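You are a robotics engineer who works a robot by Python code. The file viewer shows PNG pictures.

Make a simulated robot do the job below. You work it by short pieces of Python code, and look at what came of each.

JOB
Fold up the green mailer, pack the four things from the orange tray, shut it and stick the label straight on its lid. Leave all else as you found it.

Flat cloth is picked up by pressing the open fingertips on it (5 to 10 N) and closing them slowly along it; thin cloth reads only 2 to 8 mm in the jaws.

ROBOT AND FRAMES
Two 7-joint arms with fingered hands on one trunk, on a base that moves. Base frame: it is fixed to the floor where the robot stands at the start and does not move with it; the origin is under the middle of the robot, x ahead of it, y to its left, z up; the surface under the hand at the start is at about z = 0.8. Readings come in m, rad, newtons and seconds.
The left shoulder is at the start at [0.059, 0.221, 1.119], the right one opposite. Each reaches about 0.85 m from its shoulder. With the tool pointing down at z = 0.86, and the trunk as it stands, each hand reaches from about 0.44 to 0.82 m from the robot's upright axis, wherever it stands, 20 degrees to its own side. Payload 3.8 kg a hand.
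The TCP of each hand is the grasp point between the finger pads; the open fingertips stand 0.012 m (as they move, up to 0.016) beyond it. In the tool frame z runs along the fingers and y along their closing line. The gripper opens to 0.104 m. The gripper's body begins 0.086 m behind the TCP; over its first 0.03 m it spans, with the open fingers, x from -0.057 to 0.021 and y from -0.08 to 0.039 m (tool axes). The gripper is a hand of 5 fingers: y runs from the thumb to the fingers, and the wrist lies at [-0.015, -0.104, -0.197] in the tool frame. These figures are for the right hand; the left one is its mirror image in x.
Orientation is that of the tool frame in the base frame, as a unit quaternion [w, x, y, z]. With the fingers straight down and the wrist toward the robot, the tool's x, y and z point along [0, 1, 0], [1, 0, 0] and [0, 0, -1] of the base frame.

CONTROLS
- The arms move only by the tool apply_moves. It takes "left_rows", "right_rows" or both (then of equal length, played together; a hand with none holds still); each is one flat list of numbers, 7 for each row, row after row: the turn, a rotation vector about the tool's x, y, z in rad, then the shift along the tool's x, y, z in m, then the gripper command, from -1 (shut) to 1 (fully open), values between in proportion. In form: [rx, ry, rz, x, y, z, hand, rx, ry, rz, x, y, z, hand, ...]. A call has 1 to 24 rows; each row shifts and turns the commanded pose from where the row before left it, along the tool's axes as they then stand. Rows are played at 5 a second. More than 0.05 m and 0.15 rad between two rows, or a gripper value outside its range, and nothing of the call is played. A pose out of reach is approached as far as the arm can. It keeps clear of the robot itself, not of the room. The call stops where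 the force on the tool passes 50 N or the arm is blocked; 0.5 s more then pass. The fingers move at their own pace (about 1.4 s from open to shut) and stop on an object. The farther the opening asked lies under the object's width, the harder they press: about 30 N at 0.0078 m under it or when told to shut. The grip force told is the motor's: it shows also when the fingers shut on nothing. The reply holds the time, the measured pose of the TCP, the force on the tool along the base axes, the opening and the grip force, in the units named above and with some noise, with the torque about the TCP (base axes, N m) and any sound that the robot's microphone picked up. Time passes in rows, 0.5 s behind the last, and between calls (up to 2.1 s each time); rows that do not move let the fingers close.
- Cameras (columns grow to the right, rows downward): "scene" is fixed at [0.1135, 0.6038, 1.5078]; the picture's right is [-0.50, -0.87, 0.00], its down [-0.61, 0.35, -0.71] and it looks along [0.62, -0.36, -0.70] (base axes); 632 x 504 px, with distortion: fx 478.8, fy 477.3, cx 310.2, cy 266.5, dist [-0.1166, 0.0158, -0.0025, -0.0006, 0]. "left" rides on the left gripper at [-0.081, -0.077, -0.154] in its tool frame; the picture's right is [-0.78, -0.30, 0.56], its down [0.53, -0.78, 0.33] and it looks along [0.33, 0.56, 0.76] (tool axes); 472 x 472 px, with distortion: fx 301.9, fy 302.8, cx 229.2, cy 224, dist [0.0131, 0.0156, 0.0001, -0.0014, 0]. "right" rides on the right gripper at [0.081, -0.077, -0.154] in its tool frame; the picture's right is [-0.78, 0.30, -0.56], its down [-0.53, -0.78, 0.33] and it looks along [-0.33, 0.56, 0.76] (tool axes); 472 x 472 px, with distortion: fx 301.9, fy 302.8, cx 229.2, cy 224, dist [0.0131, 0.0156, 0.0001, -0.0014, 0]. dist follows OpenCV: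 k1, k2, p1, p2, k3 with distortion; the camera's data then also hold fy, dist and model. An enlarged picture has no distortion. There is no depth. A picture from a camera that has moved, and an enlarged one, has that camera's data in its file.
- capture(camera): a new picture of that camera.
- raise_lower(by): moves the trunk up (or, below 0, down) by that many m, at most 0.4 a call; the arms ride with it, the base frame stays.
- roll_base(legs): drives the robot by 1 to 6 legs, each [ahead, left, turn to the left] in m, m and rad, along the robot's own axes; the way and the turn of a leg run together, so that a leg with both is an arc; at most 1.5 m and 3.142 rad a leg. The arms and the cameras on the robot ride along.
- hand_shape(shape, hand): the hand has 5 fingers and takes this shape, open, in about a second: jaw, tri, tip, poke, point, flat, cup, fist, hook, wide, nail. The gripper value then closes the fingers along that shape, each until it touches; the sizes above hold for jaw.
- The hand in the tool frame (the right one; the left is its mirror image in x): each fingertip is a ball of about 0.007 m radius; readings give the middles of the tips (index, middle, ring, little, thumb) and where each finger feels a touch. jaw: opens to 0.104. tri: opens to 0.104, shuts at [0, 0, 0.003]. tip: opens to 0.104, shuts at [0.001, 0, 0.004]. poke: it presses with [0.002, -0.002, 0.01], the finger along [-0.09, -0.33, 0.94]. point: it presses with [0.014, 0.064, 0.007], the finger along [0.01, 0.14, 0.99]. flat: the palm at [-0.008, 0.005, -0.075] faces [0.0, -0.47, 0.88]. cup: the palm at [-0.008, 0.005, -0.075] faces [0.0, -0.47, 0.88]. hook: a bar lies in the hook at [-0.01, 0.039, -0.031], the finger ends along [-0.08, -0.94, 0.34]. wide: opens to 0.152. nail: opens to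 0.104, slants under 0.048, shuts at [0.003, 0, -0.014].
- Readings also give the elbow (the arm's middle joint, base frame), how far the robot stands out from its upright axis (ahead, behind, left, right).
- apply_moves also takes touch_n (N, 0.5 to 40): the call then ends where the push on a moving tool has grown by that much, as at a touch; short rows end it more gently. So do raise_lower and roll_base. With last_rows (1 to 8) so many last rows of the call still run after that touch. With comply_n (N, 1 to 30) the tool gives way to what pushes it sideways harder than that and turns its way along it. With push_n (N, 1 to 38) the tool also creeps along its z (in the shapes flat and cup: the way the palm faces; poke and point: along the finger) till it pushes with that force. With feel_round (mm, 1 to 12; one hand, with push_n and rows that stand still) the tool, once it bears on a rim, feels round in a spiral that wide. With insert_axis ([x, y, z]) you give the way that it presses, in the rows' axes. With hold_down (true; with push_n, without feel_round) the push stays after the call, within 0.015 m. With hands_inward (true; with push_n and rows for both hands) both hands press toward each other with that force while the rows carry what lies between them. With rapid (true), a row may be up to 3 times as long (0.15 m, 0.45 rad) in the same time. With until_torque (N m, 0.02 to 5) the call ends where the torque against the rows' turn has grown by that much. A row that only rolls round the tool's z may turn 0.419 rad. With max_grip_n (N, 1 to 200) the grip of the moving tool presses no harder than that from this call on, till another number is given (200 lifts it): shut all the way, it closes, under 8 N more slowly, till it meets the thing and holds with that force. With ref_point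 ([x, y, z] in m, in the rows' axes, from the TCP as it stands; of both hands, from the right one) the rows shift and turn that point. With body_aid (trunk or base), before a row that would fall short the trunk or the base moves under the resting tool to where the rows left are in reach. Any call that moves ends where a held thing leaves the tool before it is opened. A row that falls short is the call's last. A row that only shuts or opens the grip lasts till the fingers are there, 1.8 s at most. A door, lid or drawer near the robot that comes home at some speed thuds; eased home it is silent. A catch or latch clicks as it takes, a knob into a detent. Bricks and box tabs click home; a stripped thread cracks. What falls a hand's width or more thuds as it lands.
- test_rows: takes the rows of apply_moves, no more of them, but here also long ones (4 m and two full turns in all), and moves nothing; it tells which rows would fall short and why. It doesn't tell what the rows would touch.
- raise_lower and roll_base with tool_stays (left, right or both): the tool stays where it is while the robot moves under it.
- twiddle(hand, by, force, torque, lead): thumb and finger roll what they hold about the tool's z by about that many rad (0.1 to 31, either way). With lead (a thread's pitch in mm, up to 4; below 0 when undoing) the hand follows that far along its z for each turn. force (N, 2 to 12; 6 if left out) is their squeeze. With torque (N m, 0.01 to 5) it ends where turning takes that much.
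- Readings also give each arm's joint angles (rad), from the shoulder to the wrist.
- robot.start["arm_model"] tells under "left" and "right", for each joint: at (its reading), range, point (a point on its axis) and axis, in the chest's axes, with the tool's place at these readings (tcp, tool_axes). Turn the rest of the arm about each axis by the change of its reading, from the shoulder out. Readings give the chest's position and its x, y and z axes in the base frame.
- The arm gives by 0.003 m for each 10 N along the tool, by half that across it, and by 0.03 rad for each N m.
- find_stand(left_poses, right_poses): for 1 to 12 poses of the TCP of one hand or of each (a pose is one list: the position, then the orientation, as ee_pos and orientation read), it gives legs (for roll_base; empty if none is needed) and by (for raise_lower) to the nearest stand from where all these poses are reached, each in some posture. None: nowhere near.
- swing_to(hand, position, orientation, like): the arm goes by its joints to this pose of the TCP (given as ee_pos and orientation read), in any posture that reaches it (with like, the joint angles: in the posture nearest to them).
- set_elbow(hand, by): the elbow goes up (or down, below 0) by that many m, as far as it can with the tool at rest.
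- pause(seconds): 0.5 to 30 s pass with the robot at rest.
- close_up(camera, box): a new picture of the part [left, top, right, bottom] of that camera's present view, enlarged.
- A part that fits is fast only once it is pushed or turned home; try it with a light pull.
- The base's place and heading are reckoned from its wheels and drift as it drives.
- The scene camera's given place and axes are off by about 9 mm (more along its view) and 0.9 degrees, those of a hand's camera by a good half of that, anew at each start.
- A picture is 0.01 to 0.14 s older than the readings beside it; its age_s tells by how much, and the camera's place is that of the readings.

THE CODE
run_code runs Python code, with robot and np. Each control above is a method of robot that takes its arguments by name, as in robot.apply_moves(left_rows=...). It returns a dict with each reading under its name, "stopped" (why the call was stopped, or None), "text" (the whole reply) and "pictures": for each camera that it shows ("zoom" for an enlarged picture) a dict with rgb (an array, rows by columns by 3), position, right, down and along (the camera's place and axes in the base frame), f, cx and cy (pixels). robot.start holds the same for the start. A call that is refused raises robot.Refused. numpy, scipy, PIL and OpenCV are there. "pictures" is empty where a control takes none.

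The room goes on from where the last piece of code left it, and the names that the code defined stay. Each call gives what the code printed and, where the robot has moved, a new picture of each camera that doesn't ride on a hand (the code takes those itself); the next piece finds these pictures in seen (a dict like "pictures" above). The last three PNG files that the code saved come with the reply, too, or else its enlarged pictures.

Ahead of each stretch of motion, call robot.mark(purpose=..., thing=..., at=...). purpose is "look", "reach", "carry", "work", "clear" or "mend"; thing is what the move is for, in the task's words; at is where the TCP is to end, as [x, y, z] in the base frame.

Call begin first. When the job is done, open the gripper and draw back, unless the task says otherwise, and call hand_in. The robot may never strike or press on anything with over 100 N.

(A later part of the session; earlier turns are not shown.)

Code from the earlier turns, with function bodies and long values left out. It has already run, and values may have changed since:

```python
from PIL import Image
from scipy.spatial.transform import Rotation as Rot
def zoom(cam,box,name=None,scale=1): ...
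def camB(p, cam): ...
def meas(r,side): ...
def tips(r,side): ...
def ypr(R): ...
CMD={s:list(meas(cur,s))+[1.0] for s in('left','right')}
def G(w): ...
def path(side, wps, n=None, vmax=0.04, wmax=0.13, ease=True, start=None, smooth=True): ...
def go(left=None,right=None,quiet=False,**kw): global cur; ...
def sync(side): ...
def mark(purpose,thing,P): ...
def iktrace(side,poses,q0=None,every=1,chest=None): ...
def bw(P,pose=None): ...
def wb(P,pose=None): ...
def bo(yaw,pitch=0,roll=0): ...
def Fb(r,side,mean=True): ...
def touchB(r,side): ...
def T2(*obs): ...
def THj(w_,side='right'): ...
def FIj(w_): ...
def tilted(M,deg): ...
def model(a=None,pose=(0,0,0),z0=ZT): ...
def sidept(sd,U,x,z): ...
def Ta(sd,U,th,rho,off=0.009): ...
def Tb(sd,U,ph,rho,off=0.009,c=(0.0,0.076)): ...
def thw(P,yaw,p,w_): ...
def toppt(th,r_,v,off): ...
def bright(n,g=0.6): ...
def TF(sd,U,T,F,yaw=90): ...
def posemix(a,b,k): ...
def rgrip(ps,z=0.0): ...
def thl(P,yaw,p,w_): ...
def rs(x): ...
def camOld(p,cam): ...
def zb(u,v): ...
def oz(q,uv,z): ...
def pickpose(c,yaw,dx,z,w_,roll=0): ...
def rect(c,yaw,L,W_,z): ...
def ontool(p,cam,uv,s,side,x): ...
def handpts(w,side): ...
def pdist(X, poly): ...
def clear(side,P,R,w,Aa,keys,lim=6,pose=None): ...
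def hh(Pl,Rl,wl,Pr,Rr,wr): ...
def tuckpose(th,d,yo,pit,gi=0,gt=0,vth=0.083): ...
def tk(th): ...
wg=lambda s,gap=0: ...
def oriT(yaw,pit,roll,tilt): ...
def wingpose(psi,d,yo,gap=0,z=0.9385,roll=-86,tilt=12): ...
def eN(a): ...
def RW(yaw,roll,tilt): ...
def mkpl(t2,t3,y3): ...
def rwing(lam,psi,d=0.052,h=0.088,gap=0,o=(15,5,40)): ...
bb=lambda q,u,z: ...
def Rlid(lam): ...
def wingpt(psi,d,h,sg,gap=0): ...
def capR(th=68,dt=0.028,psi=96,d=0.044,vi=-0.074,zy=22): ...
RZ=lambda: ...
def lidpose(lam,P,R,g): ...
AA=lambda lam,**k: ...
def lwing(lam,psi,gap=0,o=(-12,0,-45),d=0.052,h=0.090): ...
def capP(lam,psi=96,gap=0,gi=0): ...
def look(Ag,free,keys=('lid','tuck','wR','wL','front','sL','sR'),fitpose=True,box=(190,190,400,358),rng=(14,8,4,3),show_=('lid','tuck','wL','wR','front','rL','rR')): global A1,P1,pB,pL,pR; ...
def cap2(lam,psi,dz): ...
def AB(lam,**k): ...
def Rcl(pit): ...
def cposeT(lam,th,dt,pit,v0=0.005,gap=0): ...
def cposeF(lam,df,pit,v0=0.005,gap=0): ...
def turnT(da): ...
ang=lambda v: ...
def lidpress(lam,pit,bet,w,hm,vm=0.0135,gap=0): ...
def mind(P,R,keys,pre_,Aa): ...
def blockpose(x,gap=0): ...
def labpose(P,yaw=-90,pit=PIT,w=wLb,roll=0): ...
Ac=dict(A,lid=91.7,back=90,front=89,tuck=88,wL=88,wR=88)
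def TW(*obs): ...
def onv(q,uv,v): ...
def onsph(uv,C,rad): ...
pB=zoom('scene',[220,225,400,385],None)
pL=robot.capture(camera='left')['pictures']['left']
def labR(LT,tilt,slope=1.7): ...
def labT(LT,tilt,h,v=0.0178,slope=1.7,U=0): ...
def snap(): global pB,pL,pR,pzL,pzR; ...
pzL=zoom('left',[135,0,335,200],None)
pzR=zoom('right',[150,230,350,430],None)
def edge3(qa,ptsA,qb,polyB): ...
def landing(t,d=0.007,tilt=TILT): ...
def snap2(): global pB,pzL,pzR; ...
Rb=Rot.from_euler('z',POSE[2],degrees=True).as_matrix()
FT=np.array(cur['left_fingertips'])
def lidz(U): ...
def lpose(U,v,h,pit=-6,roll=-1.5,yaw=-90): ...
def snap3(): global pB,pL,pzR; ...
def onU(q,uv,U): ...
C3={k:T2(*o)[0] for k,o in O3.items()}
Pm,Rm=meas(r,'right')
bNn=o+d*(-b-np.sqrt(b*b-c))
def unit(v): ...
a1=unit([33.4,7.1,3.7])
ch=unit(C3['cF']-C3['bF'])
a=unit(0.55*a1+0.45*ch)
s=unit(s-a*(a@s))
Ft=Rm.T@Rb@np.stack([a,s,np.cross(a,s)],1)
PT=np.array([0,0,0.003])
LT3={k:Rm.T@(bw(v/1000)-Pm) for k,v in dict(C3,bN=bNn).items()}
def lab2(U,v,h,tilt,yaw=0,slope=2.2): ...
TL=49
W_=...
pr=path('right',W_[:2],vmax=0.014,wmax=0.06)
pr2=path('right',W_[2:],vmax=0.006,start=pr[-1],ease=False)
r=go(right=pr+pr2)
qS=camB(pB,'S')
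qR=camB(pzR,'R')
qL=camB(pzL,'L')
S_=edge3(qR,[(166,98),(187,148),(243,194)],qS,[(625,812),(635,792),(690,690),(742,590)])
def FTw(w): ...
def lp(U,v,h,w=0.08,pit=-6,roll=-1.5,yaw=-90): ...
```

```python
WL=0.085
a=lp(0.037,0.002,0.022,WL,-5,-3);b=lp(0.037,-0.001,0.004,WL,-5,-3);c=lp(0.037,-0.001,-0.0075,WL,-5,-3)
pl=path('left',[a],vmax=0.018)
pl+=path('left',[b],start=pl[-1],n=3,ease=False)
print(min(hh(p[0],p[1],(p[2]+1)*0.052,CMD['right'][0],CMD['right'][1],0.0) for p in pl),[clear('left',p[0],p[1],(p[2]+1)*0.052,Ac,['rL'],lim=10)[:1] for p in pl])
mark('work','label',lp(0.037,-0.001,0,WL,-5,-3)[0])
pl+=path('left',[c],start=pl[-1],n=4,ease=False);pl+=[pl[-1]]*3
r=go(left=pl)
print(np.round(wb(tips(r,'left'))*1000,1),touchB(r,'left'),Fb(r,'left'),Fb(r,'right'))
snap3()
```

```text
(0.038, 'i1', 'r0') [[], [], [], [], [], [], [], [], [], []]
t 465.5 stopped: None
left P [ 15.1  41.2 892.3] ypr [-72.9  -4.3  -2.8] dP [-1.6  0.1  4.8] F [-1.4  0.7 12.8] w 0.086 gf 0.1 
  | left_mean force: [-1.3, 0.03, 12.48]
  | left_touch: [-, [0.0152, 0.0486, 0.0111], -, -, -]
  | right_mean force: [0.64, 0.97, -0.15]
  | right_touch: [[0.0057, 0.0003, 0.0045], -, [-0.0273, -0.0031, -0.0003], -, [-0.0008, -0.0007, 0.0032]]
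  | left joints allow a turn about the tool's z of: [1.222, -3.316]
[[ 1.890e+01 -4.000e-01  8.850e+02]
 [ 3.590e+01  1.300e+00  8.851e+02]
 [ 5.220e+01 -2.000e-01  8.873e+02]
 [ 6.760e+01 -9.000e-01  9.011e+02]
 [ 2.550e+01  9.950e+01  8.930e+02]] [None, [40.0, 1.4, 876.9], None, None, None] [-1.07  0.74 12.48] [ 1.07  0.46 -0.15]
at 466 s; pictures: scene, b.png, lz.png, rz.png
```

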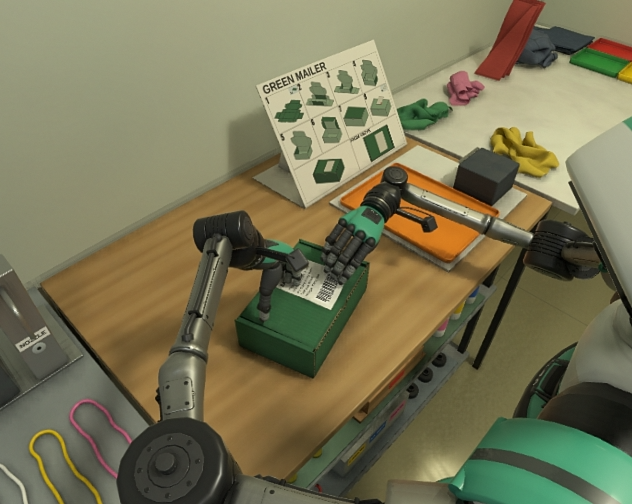

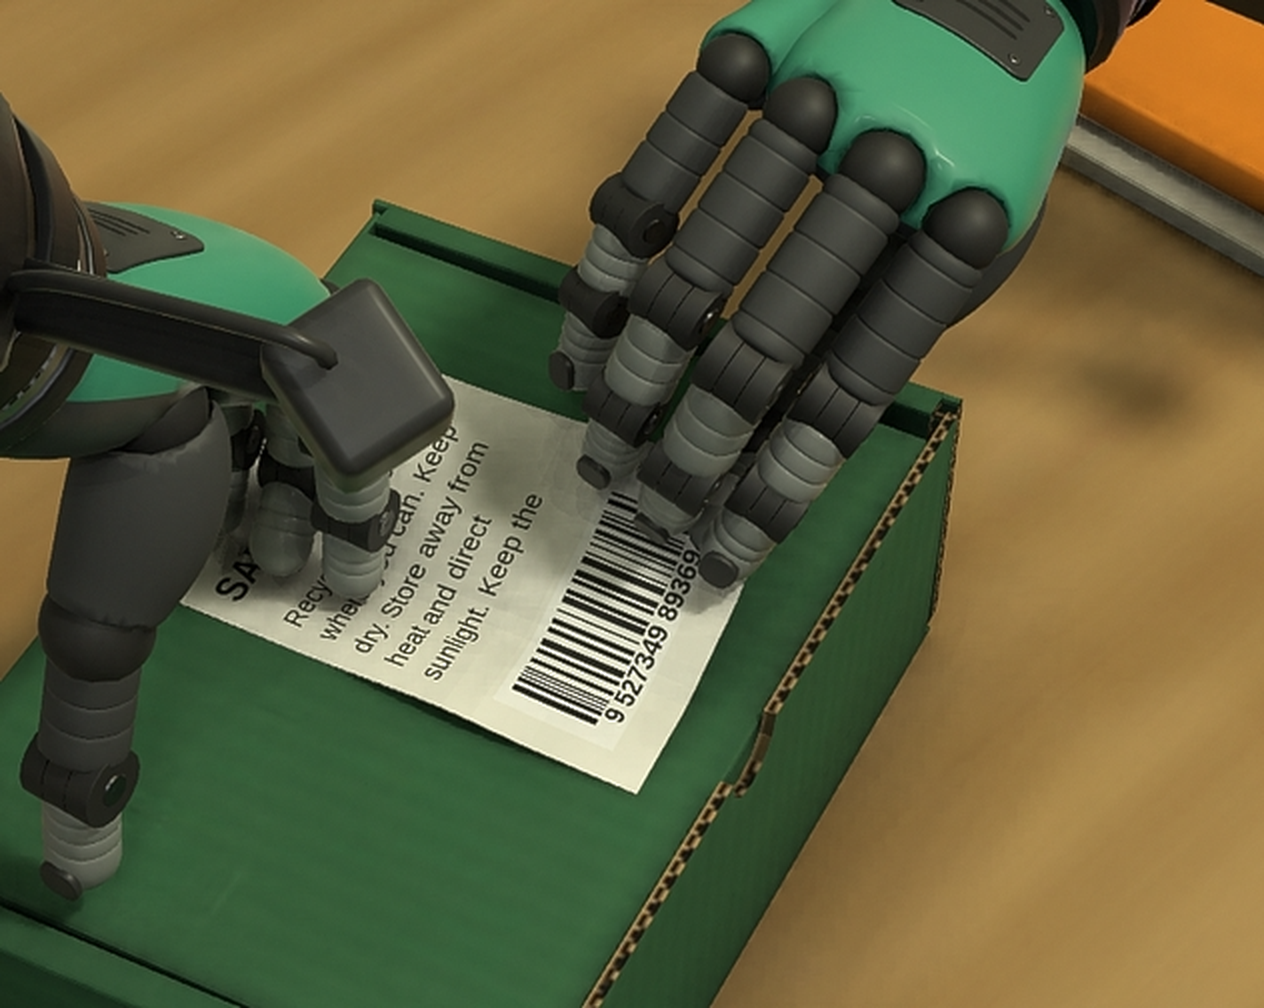

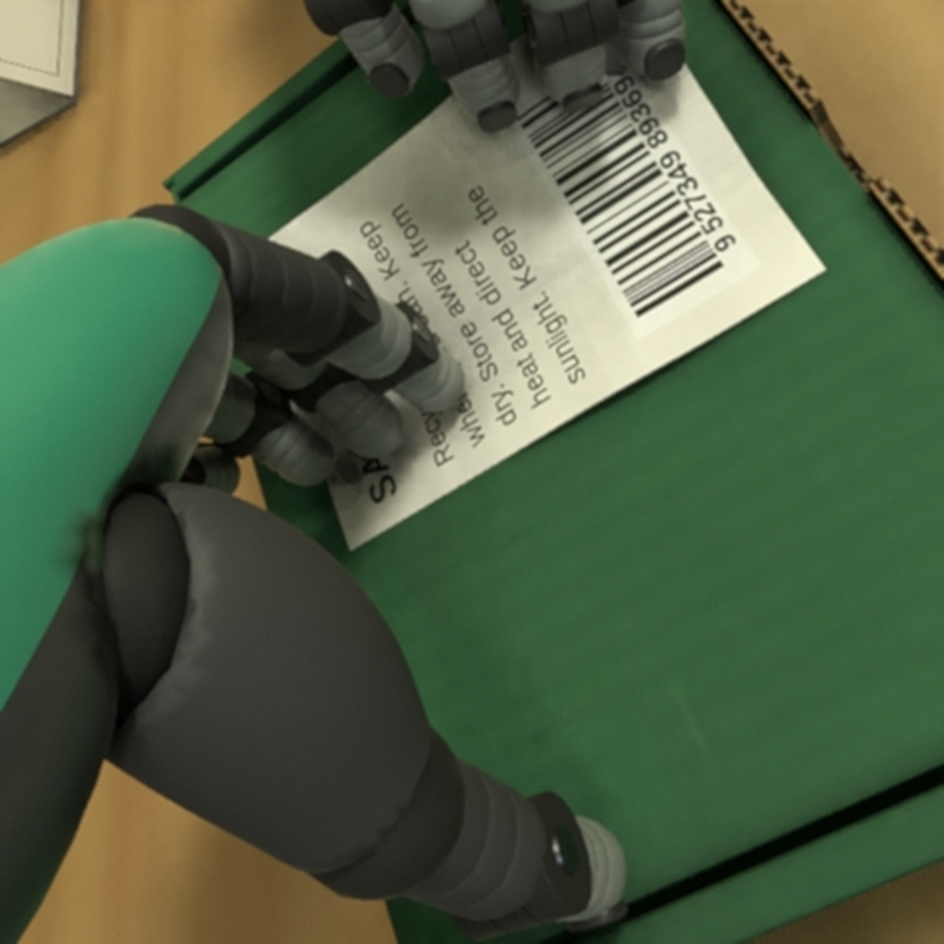

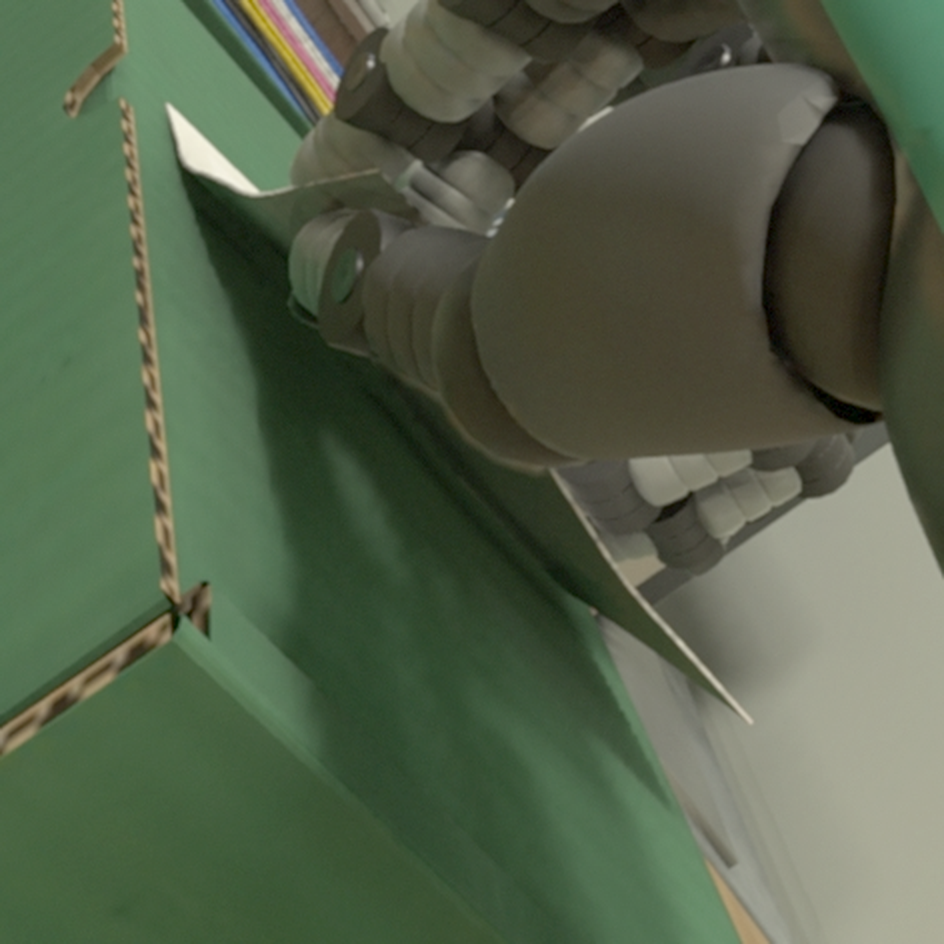

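```python
a=lp(0.033,0.000,0.007,WL,-5,-1);b=lp(0.003,0.005,0.012,WL,-5,0)
mark('work','label',lp(0.0,0.005,0,WL,-5,0)[0])
r=go(left=path('left',[lp(0.037,-0.001,0.003,WL,-5,-3),a,b],n=7,ease=False))
print(np.round(wb(tips(r,'left'))*1000,1).tolist(),touchB(r,'left'),Fb(r,'left'),Fb(r,'right'))
snap3()
```

```text
t 467.3 stopped: None
left P [-18.5  39.6 903.1] ypr [-73.   -5.7  -0.2] dP [-0.5  2.8 -2. ] F [ 0.1 -0.2 -0.5] w 0.0873 gf 0.1 
  | right_touch: [[0.0064, 0.0017, 0.0039], [-0.0093, -0.0016, 0.0028], [-0.027, -0.003, -0.0003], -, [-0.0008, 0.0001, 0.0036]]
  | left joints allow a turn about the tool's z of: [2.443, -3.491]
[[-13.4, 8.1, 894.3], [3.3, 8.1, 893.8], [19.7, 8.1, 898.1], [34.5, 7.0, 912.6], [-7.1, 108.3, 906.1]] None [ 0.06 -0.28 -0.5 ] [-0.44 -0.31 -0.6 ]
at 467 s; pictures: scene, b.png, lz.png, rz.png
```

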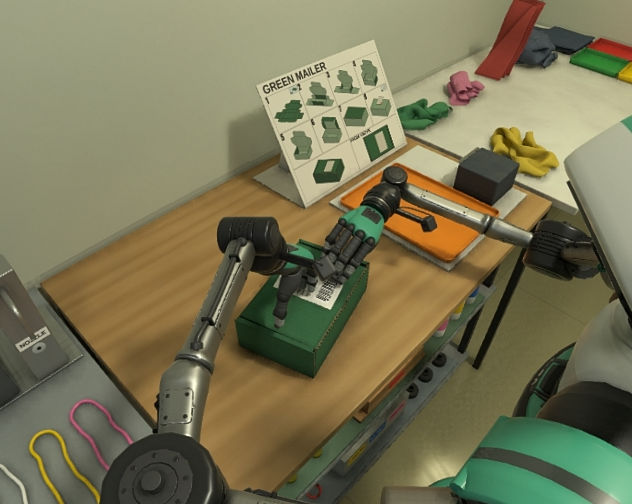

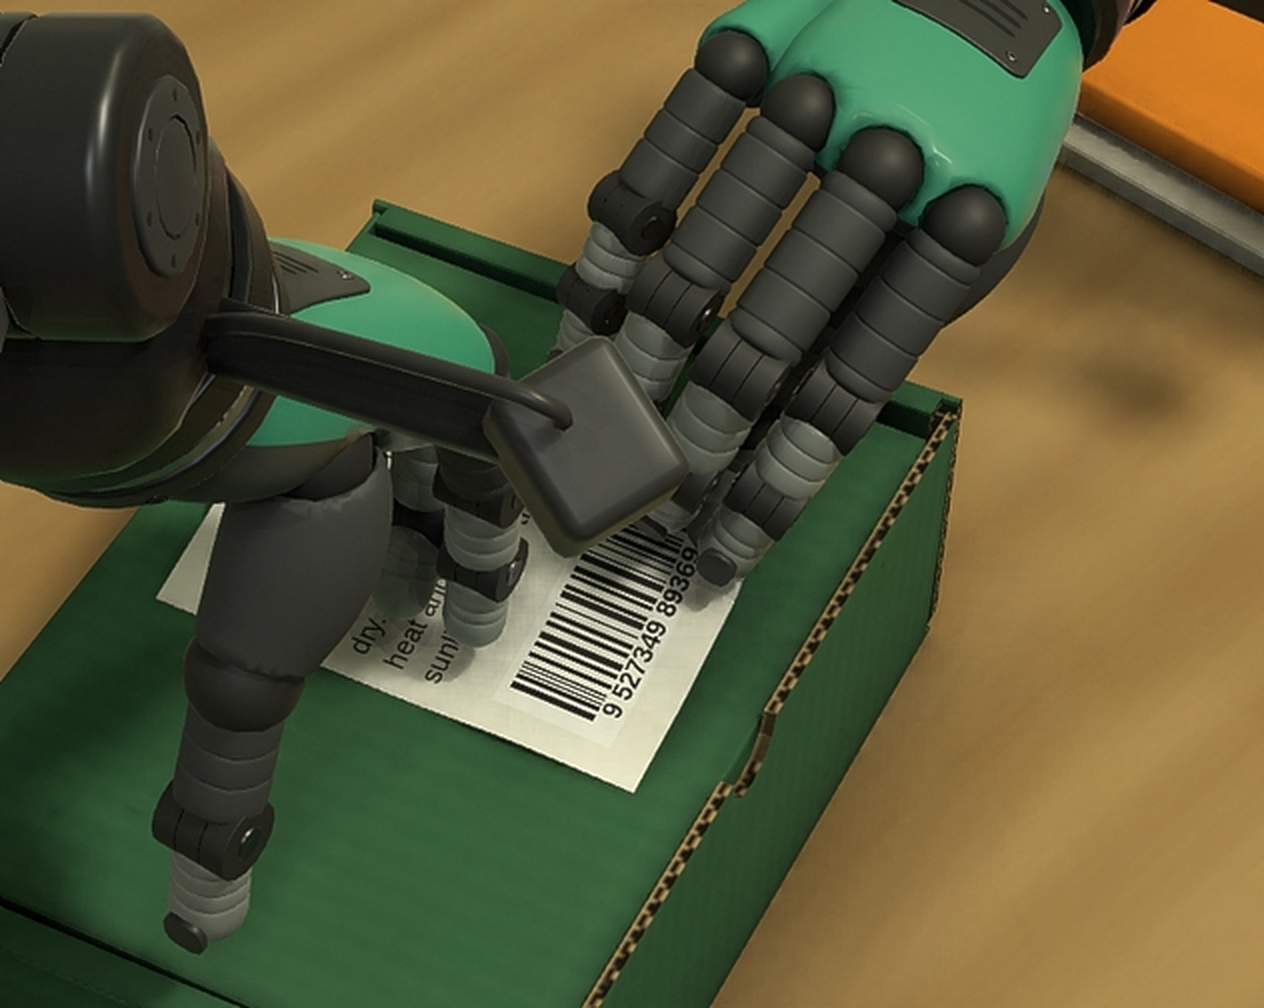

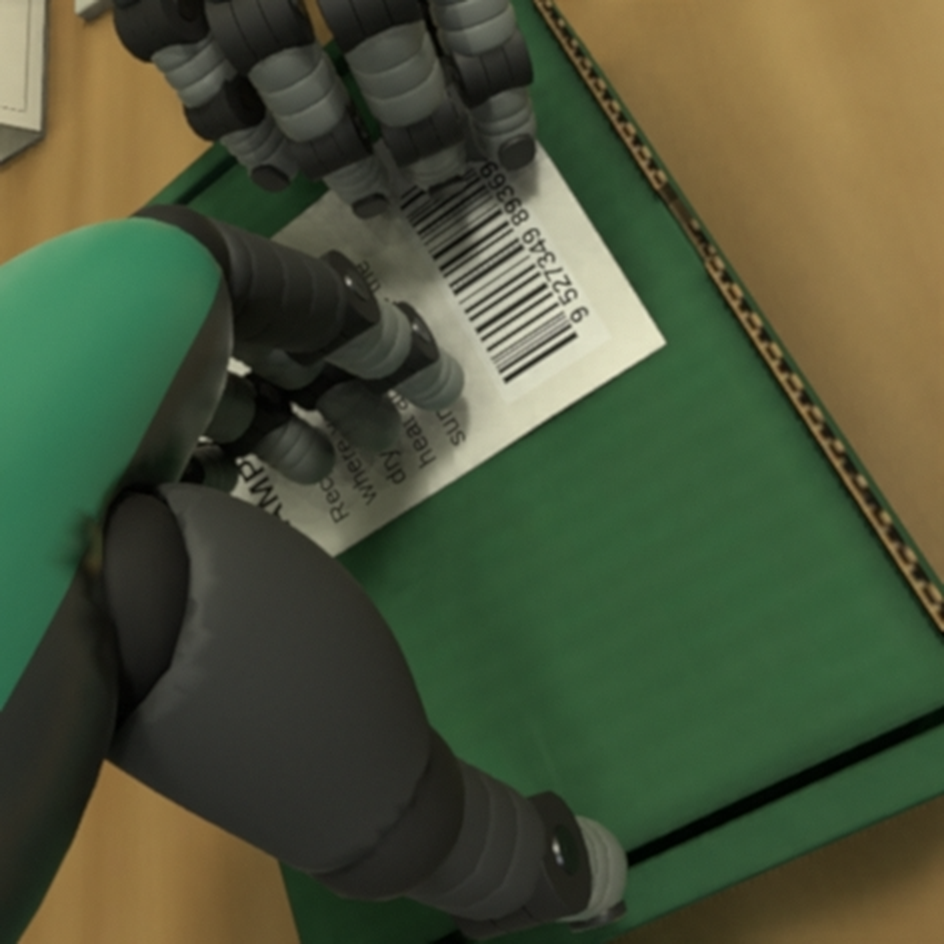

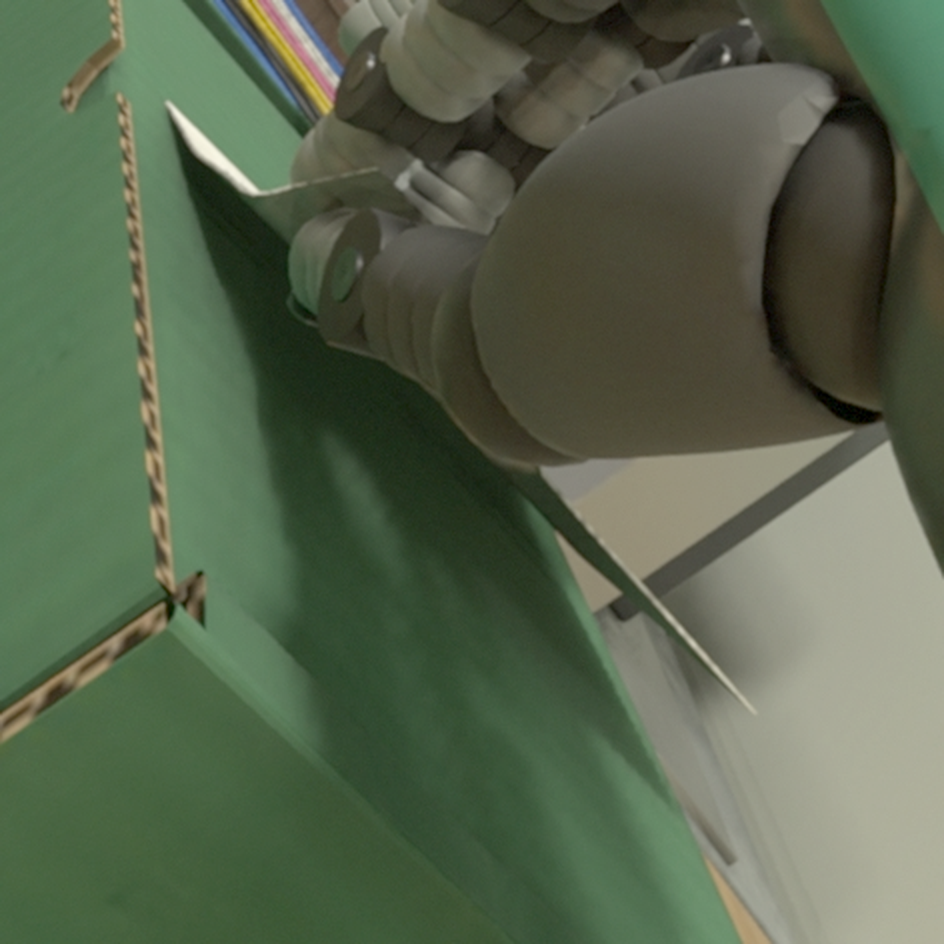

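```python
b=lp(0.001,0.003,0.003,WL,-5,3);c=lp(0.001,0.003,-0.008,WL,-5,3)
pl=path('left',[b],n=2,ease=False);pl+=path('left',[c],start=pl[-1],n=4,ease=False);pl+=[pl[-1]]*2
mark('work','label',lp(0.001,0.003,0,WL,-5,3)[0])
r=go(left=pl)
print(np.round(wb(tips(r,'left'))*1000,1).tolist(),touchB(r,'left'),Fb(r,'left'),Fb(r,'right'))
P0,R0,g0=CMD['right']
if Fb(r,'left')[2]>7:
    pr=[[P0+R0[:,1]*0.0015,R0,G(0.006)],[P0+R0[:,1]*0.003,R0,G(0.010)]];pr+=[pr[-1]]*3
    mark('clear','label',pr[-1][0])
    r=go(right=pr)
    print(np.round(wb(tips(r,'right'))*1000,1).tolist(),touchB(r,'right'),Fb(r,'left'),Fb(r,'right'))
snap3()
```

```text
t 468.9 stopped: None
left P [-20.   33.9 890.2] ypr [-73.1  -4.    3.3] dP [-0.3 -0.3  5.8] F [-1.6  1.5 13.3] w 0.0836 gf 0.1 
  | left_mean force: [-1.4, 0.66, 14.88]
  | left_touch: [[-0.0095, 0.0536, 0.0104], [0.0079, 0.049, 0.0109], -, -, -]
  | right_mean force: [1.09, 0.91, 0.02]
  | right_touch: [[0.0057, 0.0019, 0.004], -, [-0.0266, -0.004, 0.0004], -, [-0.001, -0.0001, 0.0037]]
  | left joints allow a turn about the tool's z of: [2.618, -3.491]
[[-15.9, 3.1, 881.8], [1.0, 4.7, 885.1], [16.8, 2.9, 888.2], [30.7, 2.2, 903.6], [-10.3, 103.4, 891.7]] [[-18.9, -0.6, 875.5], [-1.5, 4.0, 876.3], None, None, None] [-0.8   1.32 14.88] [1.41 0.16 0.02]
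t 471.1 stopped: None
right P [-31.  -62.9 899.9] ypr [105.9  45.6 -18.8] dP [-1.6  0.2 -0.7] F [ 0.6 -0.7 -0.7] w 0.0107 gf 0.0 
  | left_mean force: [-2.45, 1.22, 15.43]
  | left_touch: [-, [0.0072, 0.0499, 0.0123], -, -, -]
  | right_mean force: [-0.02, 0.38, -0.24]
  | right_touch: [-, -, -, -, [-0.0024, -0.0067, 0.0015]]
  | right joints allow a turn about the tool's z of: [1.396, -1.571]
[[-55.0, -26.5, 903.7], [-39.7, -26.6, 908.6], [-26.0, -28.2, 916.0], [-14.4, -35.4, 931.9], [-45.7, -44.6, 889.7]] [None, None, None, None, [-44.8, -41.1, 895.1]] [-1.37  2.37 15.43] [ 0.19  0.33 -0.24]
at 471 s; pictures: scene, b.png, lz.png, rz.png
```

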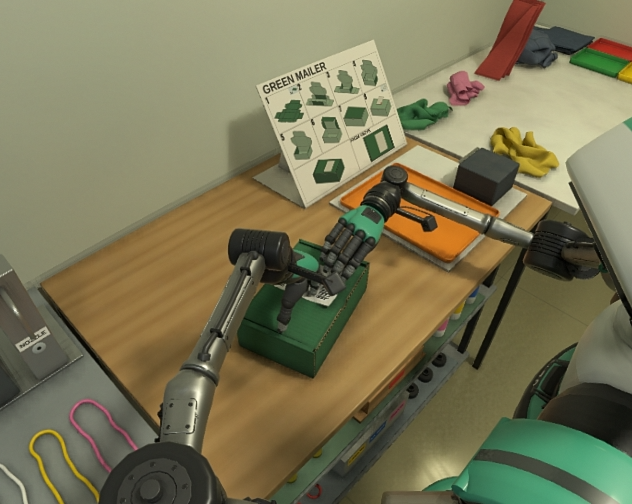

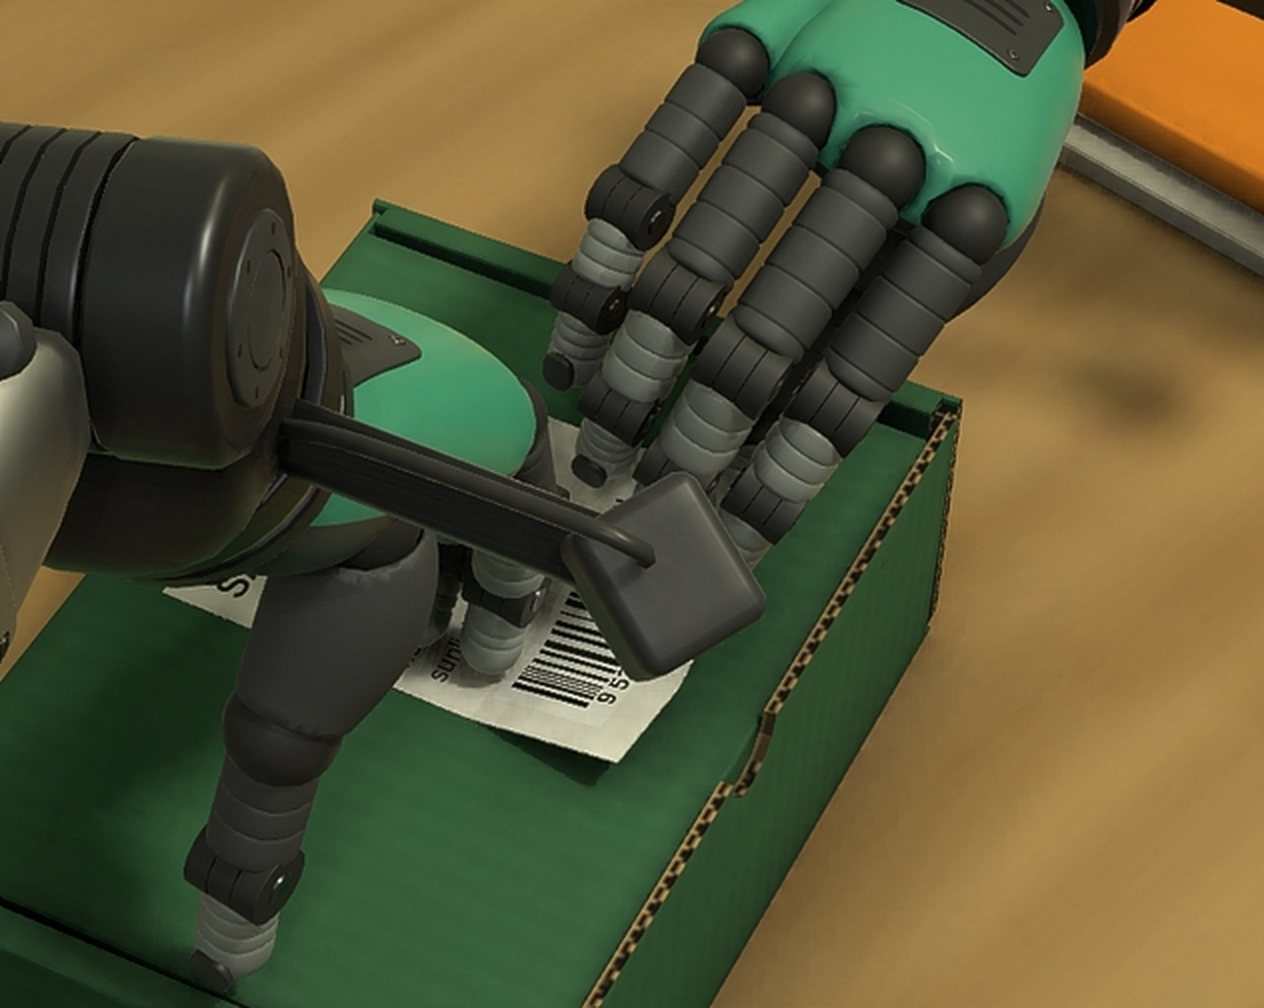

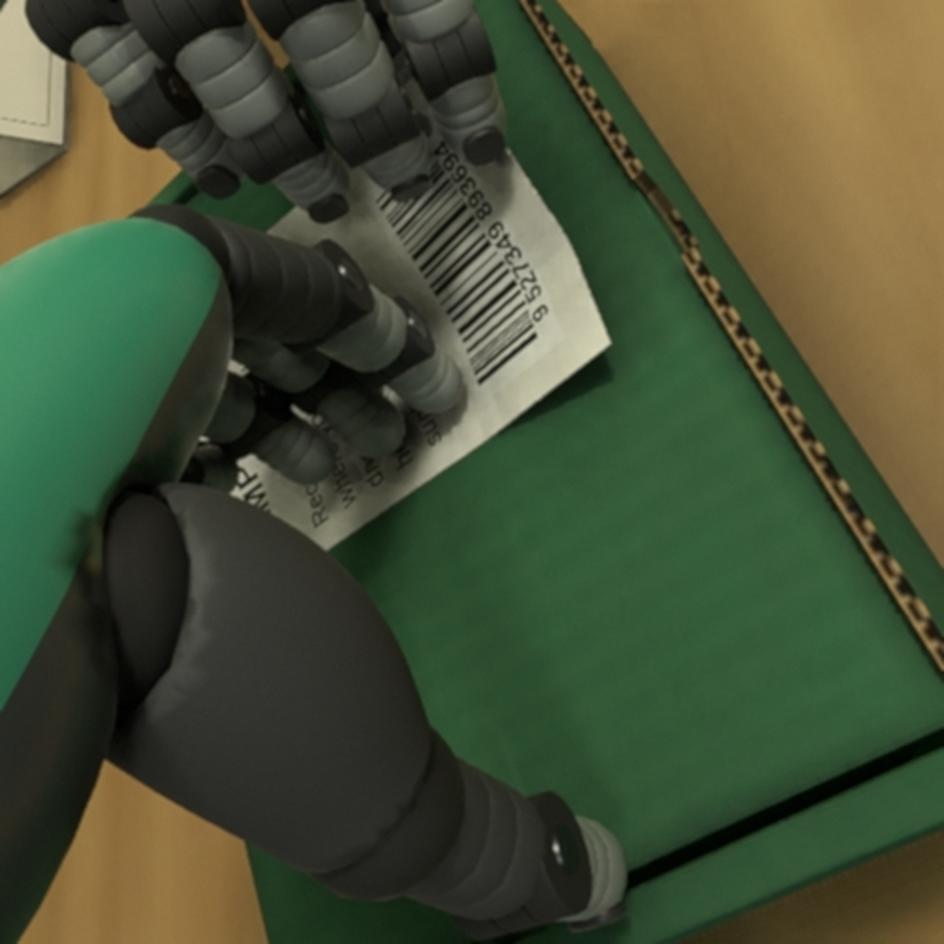

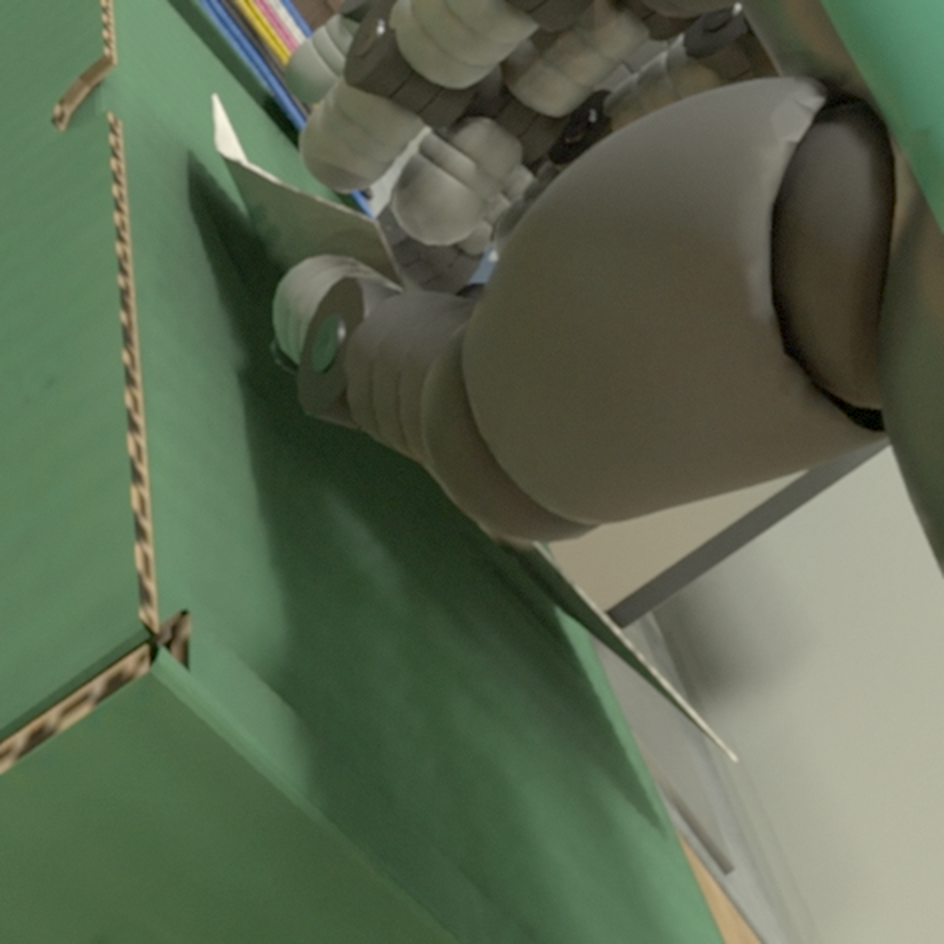

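```python
P0,R0,g0=CMD['right']
e=P0+Rb@np.array([-0.009,-0.010,0.0])
mark('clear','label',P0+Rb@np.array([-0.022,-0.026,0.004]))
r=go(right=path('right',[(e,None,None)],n=5,ease=False),touch_n=5)
print(np.round(wb(tips(r,'right'))*1000,1).tolist(),touchB(r,'right'),touchB(r,'left'),Fb(r,'left'),Fb(r,'right'))
snap3()
```

```text
t 472.6 stopped: stopped in row 5 (right hand): the force on the tool changed by as much as was asked; the commanded pose now lies on the row's line, as far along as the tool got
right P [-31.9 -70.9 898.6] ypr [105.8  45.5 -18.7] dP [ 3.2  4.4 -2. ] F [ 1.1 -0.2  0.4] w 0.0107 gf 0.0 
  | left_touch: [-, [0.0078, 0.0559, 0.0125], -, -, -]
  | right joints allow a turn about the tool's z of: [1.396, -1.571]
  | stopped in row 5 (right hand): the force on the tool changed by as much as was asked; the commanded pose now lies on the row's line, as far along as the tool got
[[-58.2, -33.8, 902.4], [-42.9, -33.9, 907.3], [-29.1, -35.6, 914.6], [-17.5, -42.8, 930.6], [-48.9, -52.0, 888.4]] None [None, [-1.3, -4.5, 876.4], None, None, None] [ 0.84 -1.27  2.3 ] [ 0.97 -0.52  0.4 ]
at 473 s; pictures: scene, b.png, lz.png, rz.png
```

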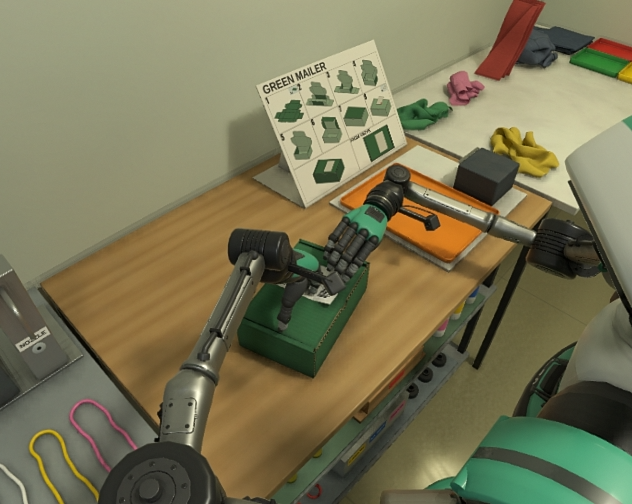

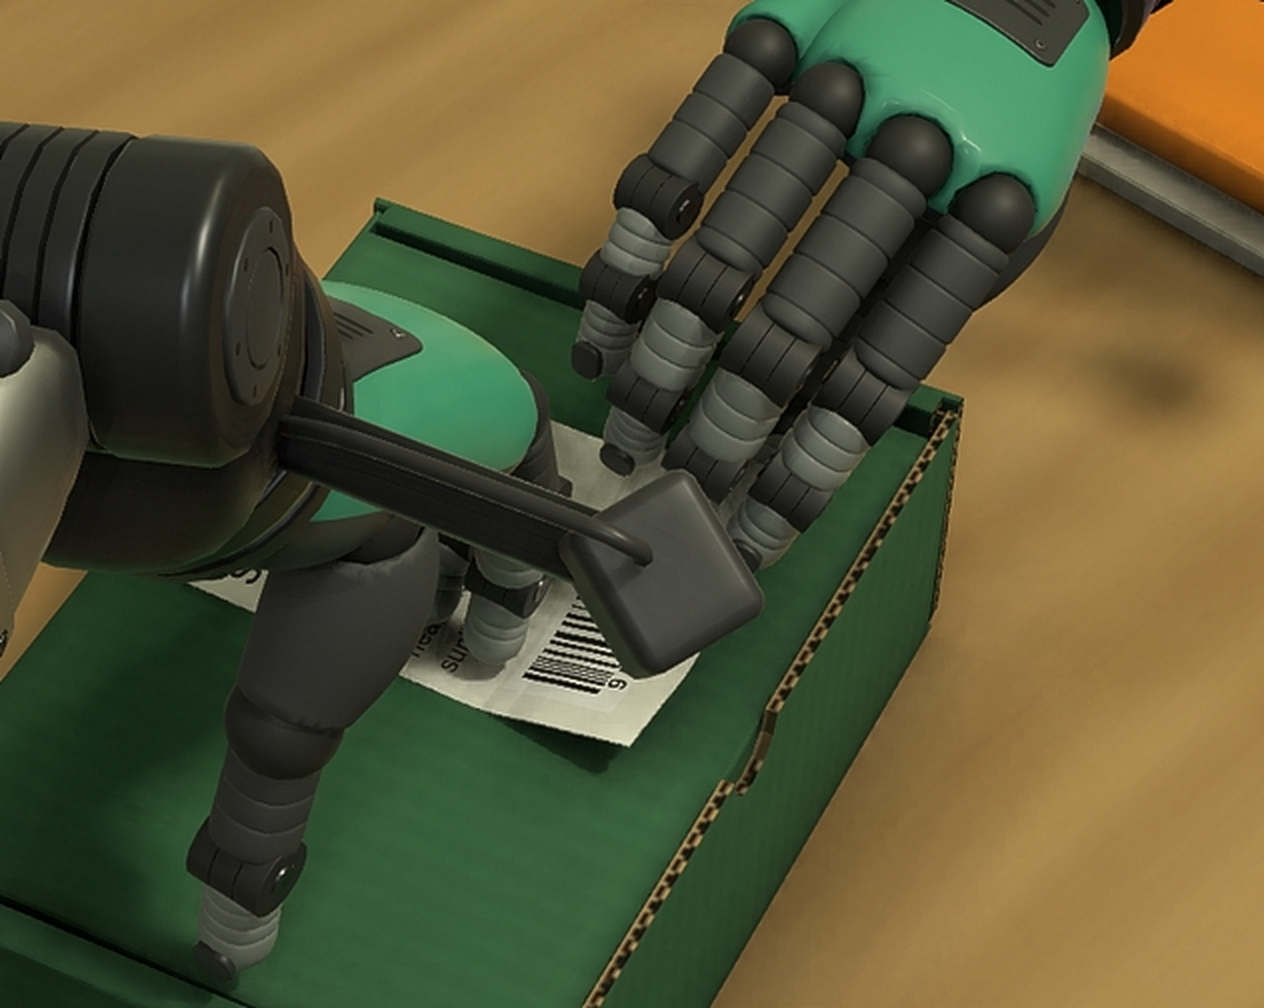

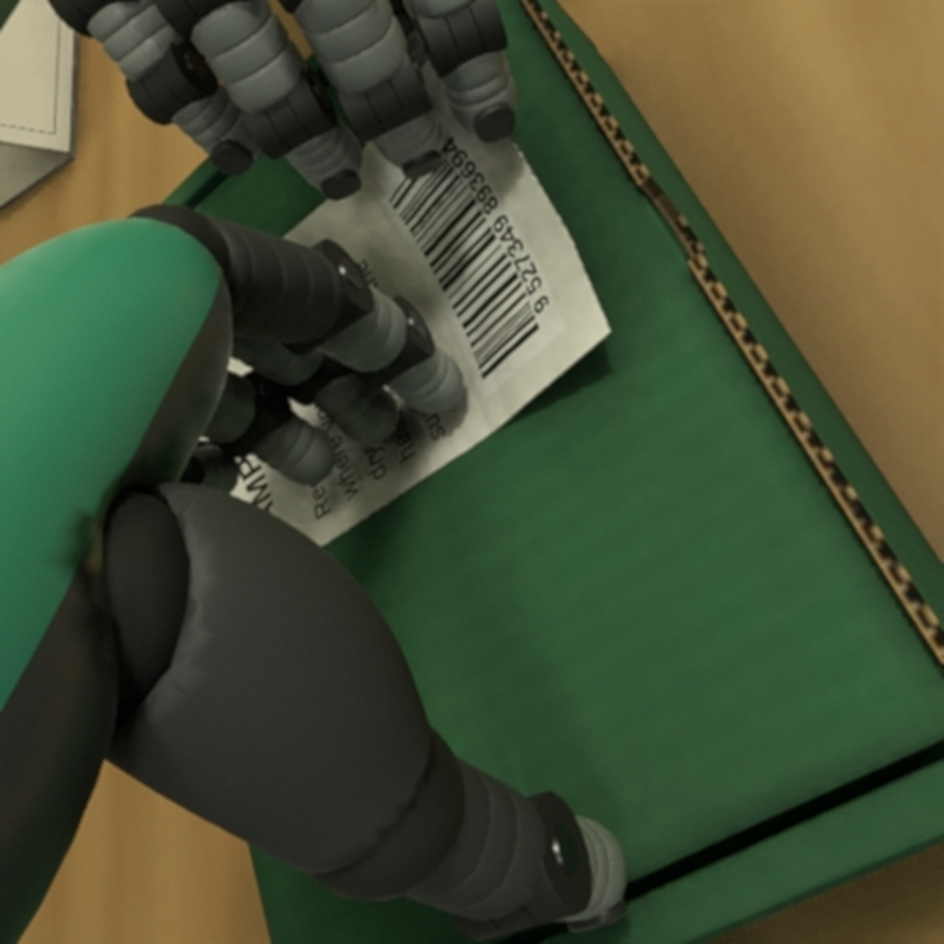

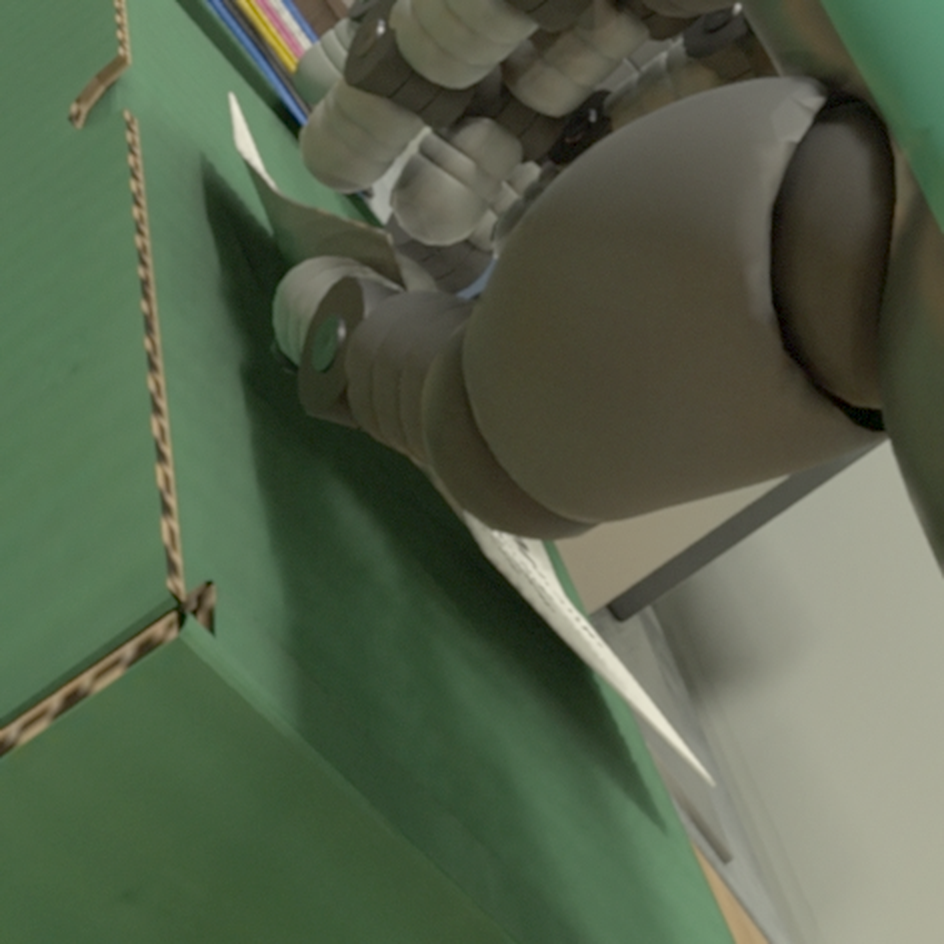

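```python
sync('left');sync('right')
qS=camB(pB,'S');qR=camB(pzR,'R');qL=camB(pL,'L')
print('S',bb(qS,(186,583),0.8785),bb(qS,(255,612),0.878),bb(qS,(398,675),0.8765),bb(qS,(490,712),0.8755))
print('L',bb(qL,(325,545),0.8775),bb(qL,(420,482),0.8765),bb(qL,(495,430),0.8755))
print('bF',T2((pB,'S',2,(630,746)),(pL,'L',2,(611,331)),(pzR,'R',2,(232,92))))
print(r['text'])
pz=zoom('right',[190,255,260,325],None)
Image.fromarray(np.clip((pz['rgb']/255.)**0.5*255,0,255).astype(np.uint8)).resize((944,944),Image.LANCZOS).save('rz.png')
pz2_=zoom('left',[200,110,300,210],None)
Image.fromarray(np.clip((pz2_['rgb']/255.)**0.7*255,0,255).astype(np.uint8)).resize((944,944),Image.LANCZOS).save('lz.png')
```

```text
S [ 52.4  13.5 878.5] [ 35.1  13.8 878. ] [-3.000e-01  1.470e+01  8.765e+02] [-22.1  14.4 875.5]
L [ 28.1  14.2 877.5] [-3.000e-01  1.480e+01  8.765e+02] [-21.   14.7 875.5]
bF (array([-55.5,  17.9, 886. ]), np.float64(1.6))
time_s: 472.6
left_ee_pos: [0.5788, 0.3705, 0.8917]
left_orientation: [-0.037, 0.956, 0.289, 0.02]
left_ft_force: [1.4, -0.6, 2.3]
left_torque: [-0.11, -0.06, 0.0]
left_gripper_width: 0.0881
left_finger_force: 0.1
left_shape: jaw
left_fingertips: [[-0.0061, 0.0495, 0.0046], [0.0121, 0.0545, 0.0049], [0.0269, 0.0494, 0.0], [0.0416, 0.0491, -0.0146], [0.0013, -0.0511, 0.0033]]
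left_touch: [-, [0.0078, 0.0559, 0.0125], -, -, -]
left_joint angles: [1.655, 0.712, -1.522, 1.763, 1.593, -0.991, -0.278]
left_elbow: [0.2711, 0.6525, 1.0982]
right_ee_pos: [0.5964, 0.2679, 0.8986]
right_orientation: [0.037, -0.315, 0.856, 0.408]
right_ft_force: [1.1, 0.1, 0.4]
right_torque: [-0.01, -0.03, -0.01]
right_gripper_width: 0.0107
right_finger_force: 0.0
right_shape: jaw
right_fingertips: [[0.0048, 0.0116, 0.0038], [-0.0113, 0.0115, 0.0041], [-0.0267, 0.0123, 0.0013], [-0.0429, 0.0155, -0.0117], [0.0002, -0.0127, 0.0024]]
right_joint angles: [0.84, 0.59, -0.567, 1.379, 2.22, -1.48, -1.733]
right_elbow: [0.4275, -0.0963, 0.9333]
right joints allow a turn about the tool's z of: [1.396, -1.571]
trunk travel left (down, up): [-0.198, 0.258]
robot x, y, heading: [0.0965, 0.1905, 0.296]
stands out: [0.6, 0.378, 0.456, 0.447]
chest position: [0.117, 0.1988, 1.1248]
chest axes: [[0.9422, 0.2865, -0.174], [-0.2909, 0.9568, 0.0001], [0.1665, 0.0505, 0.9847]]
stopped in row 5 (right hand): the force on the tool changed by as much as was asked; the commanded pose now lies on the row's line, as far along as the tool got
at 473 s; pictures: rz.png, lz.png
```

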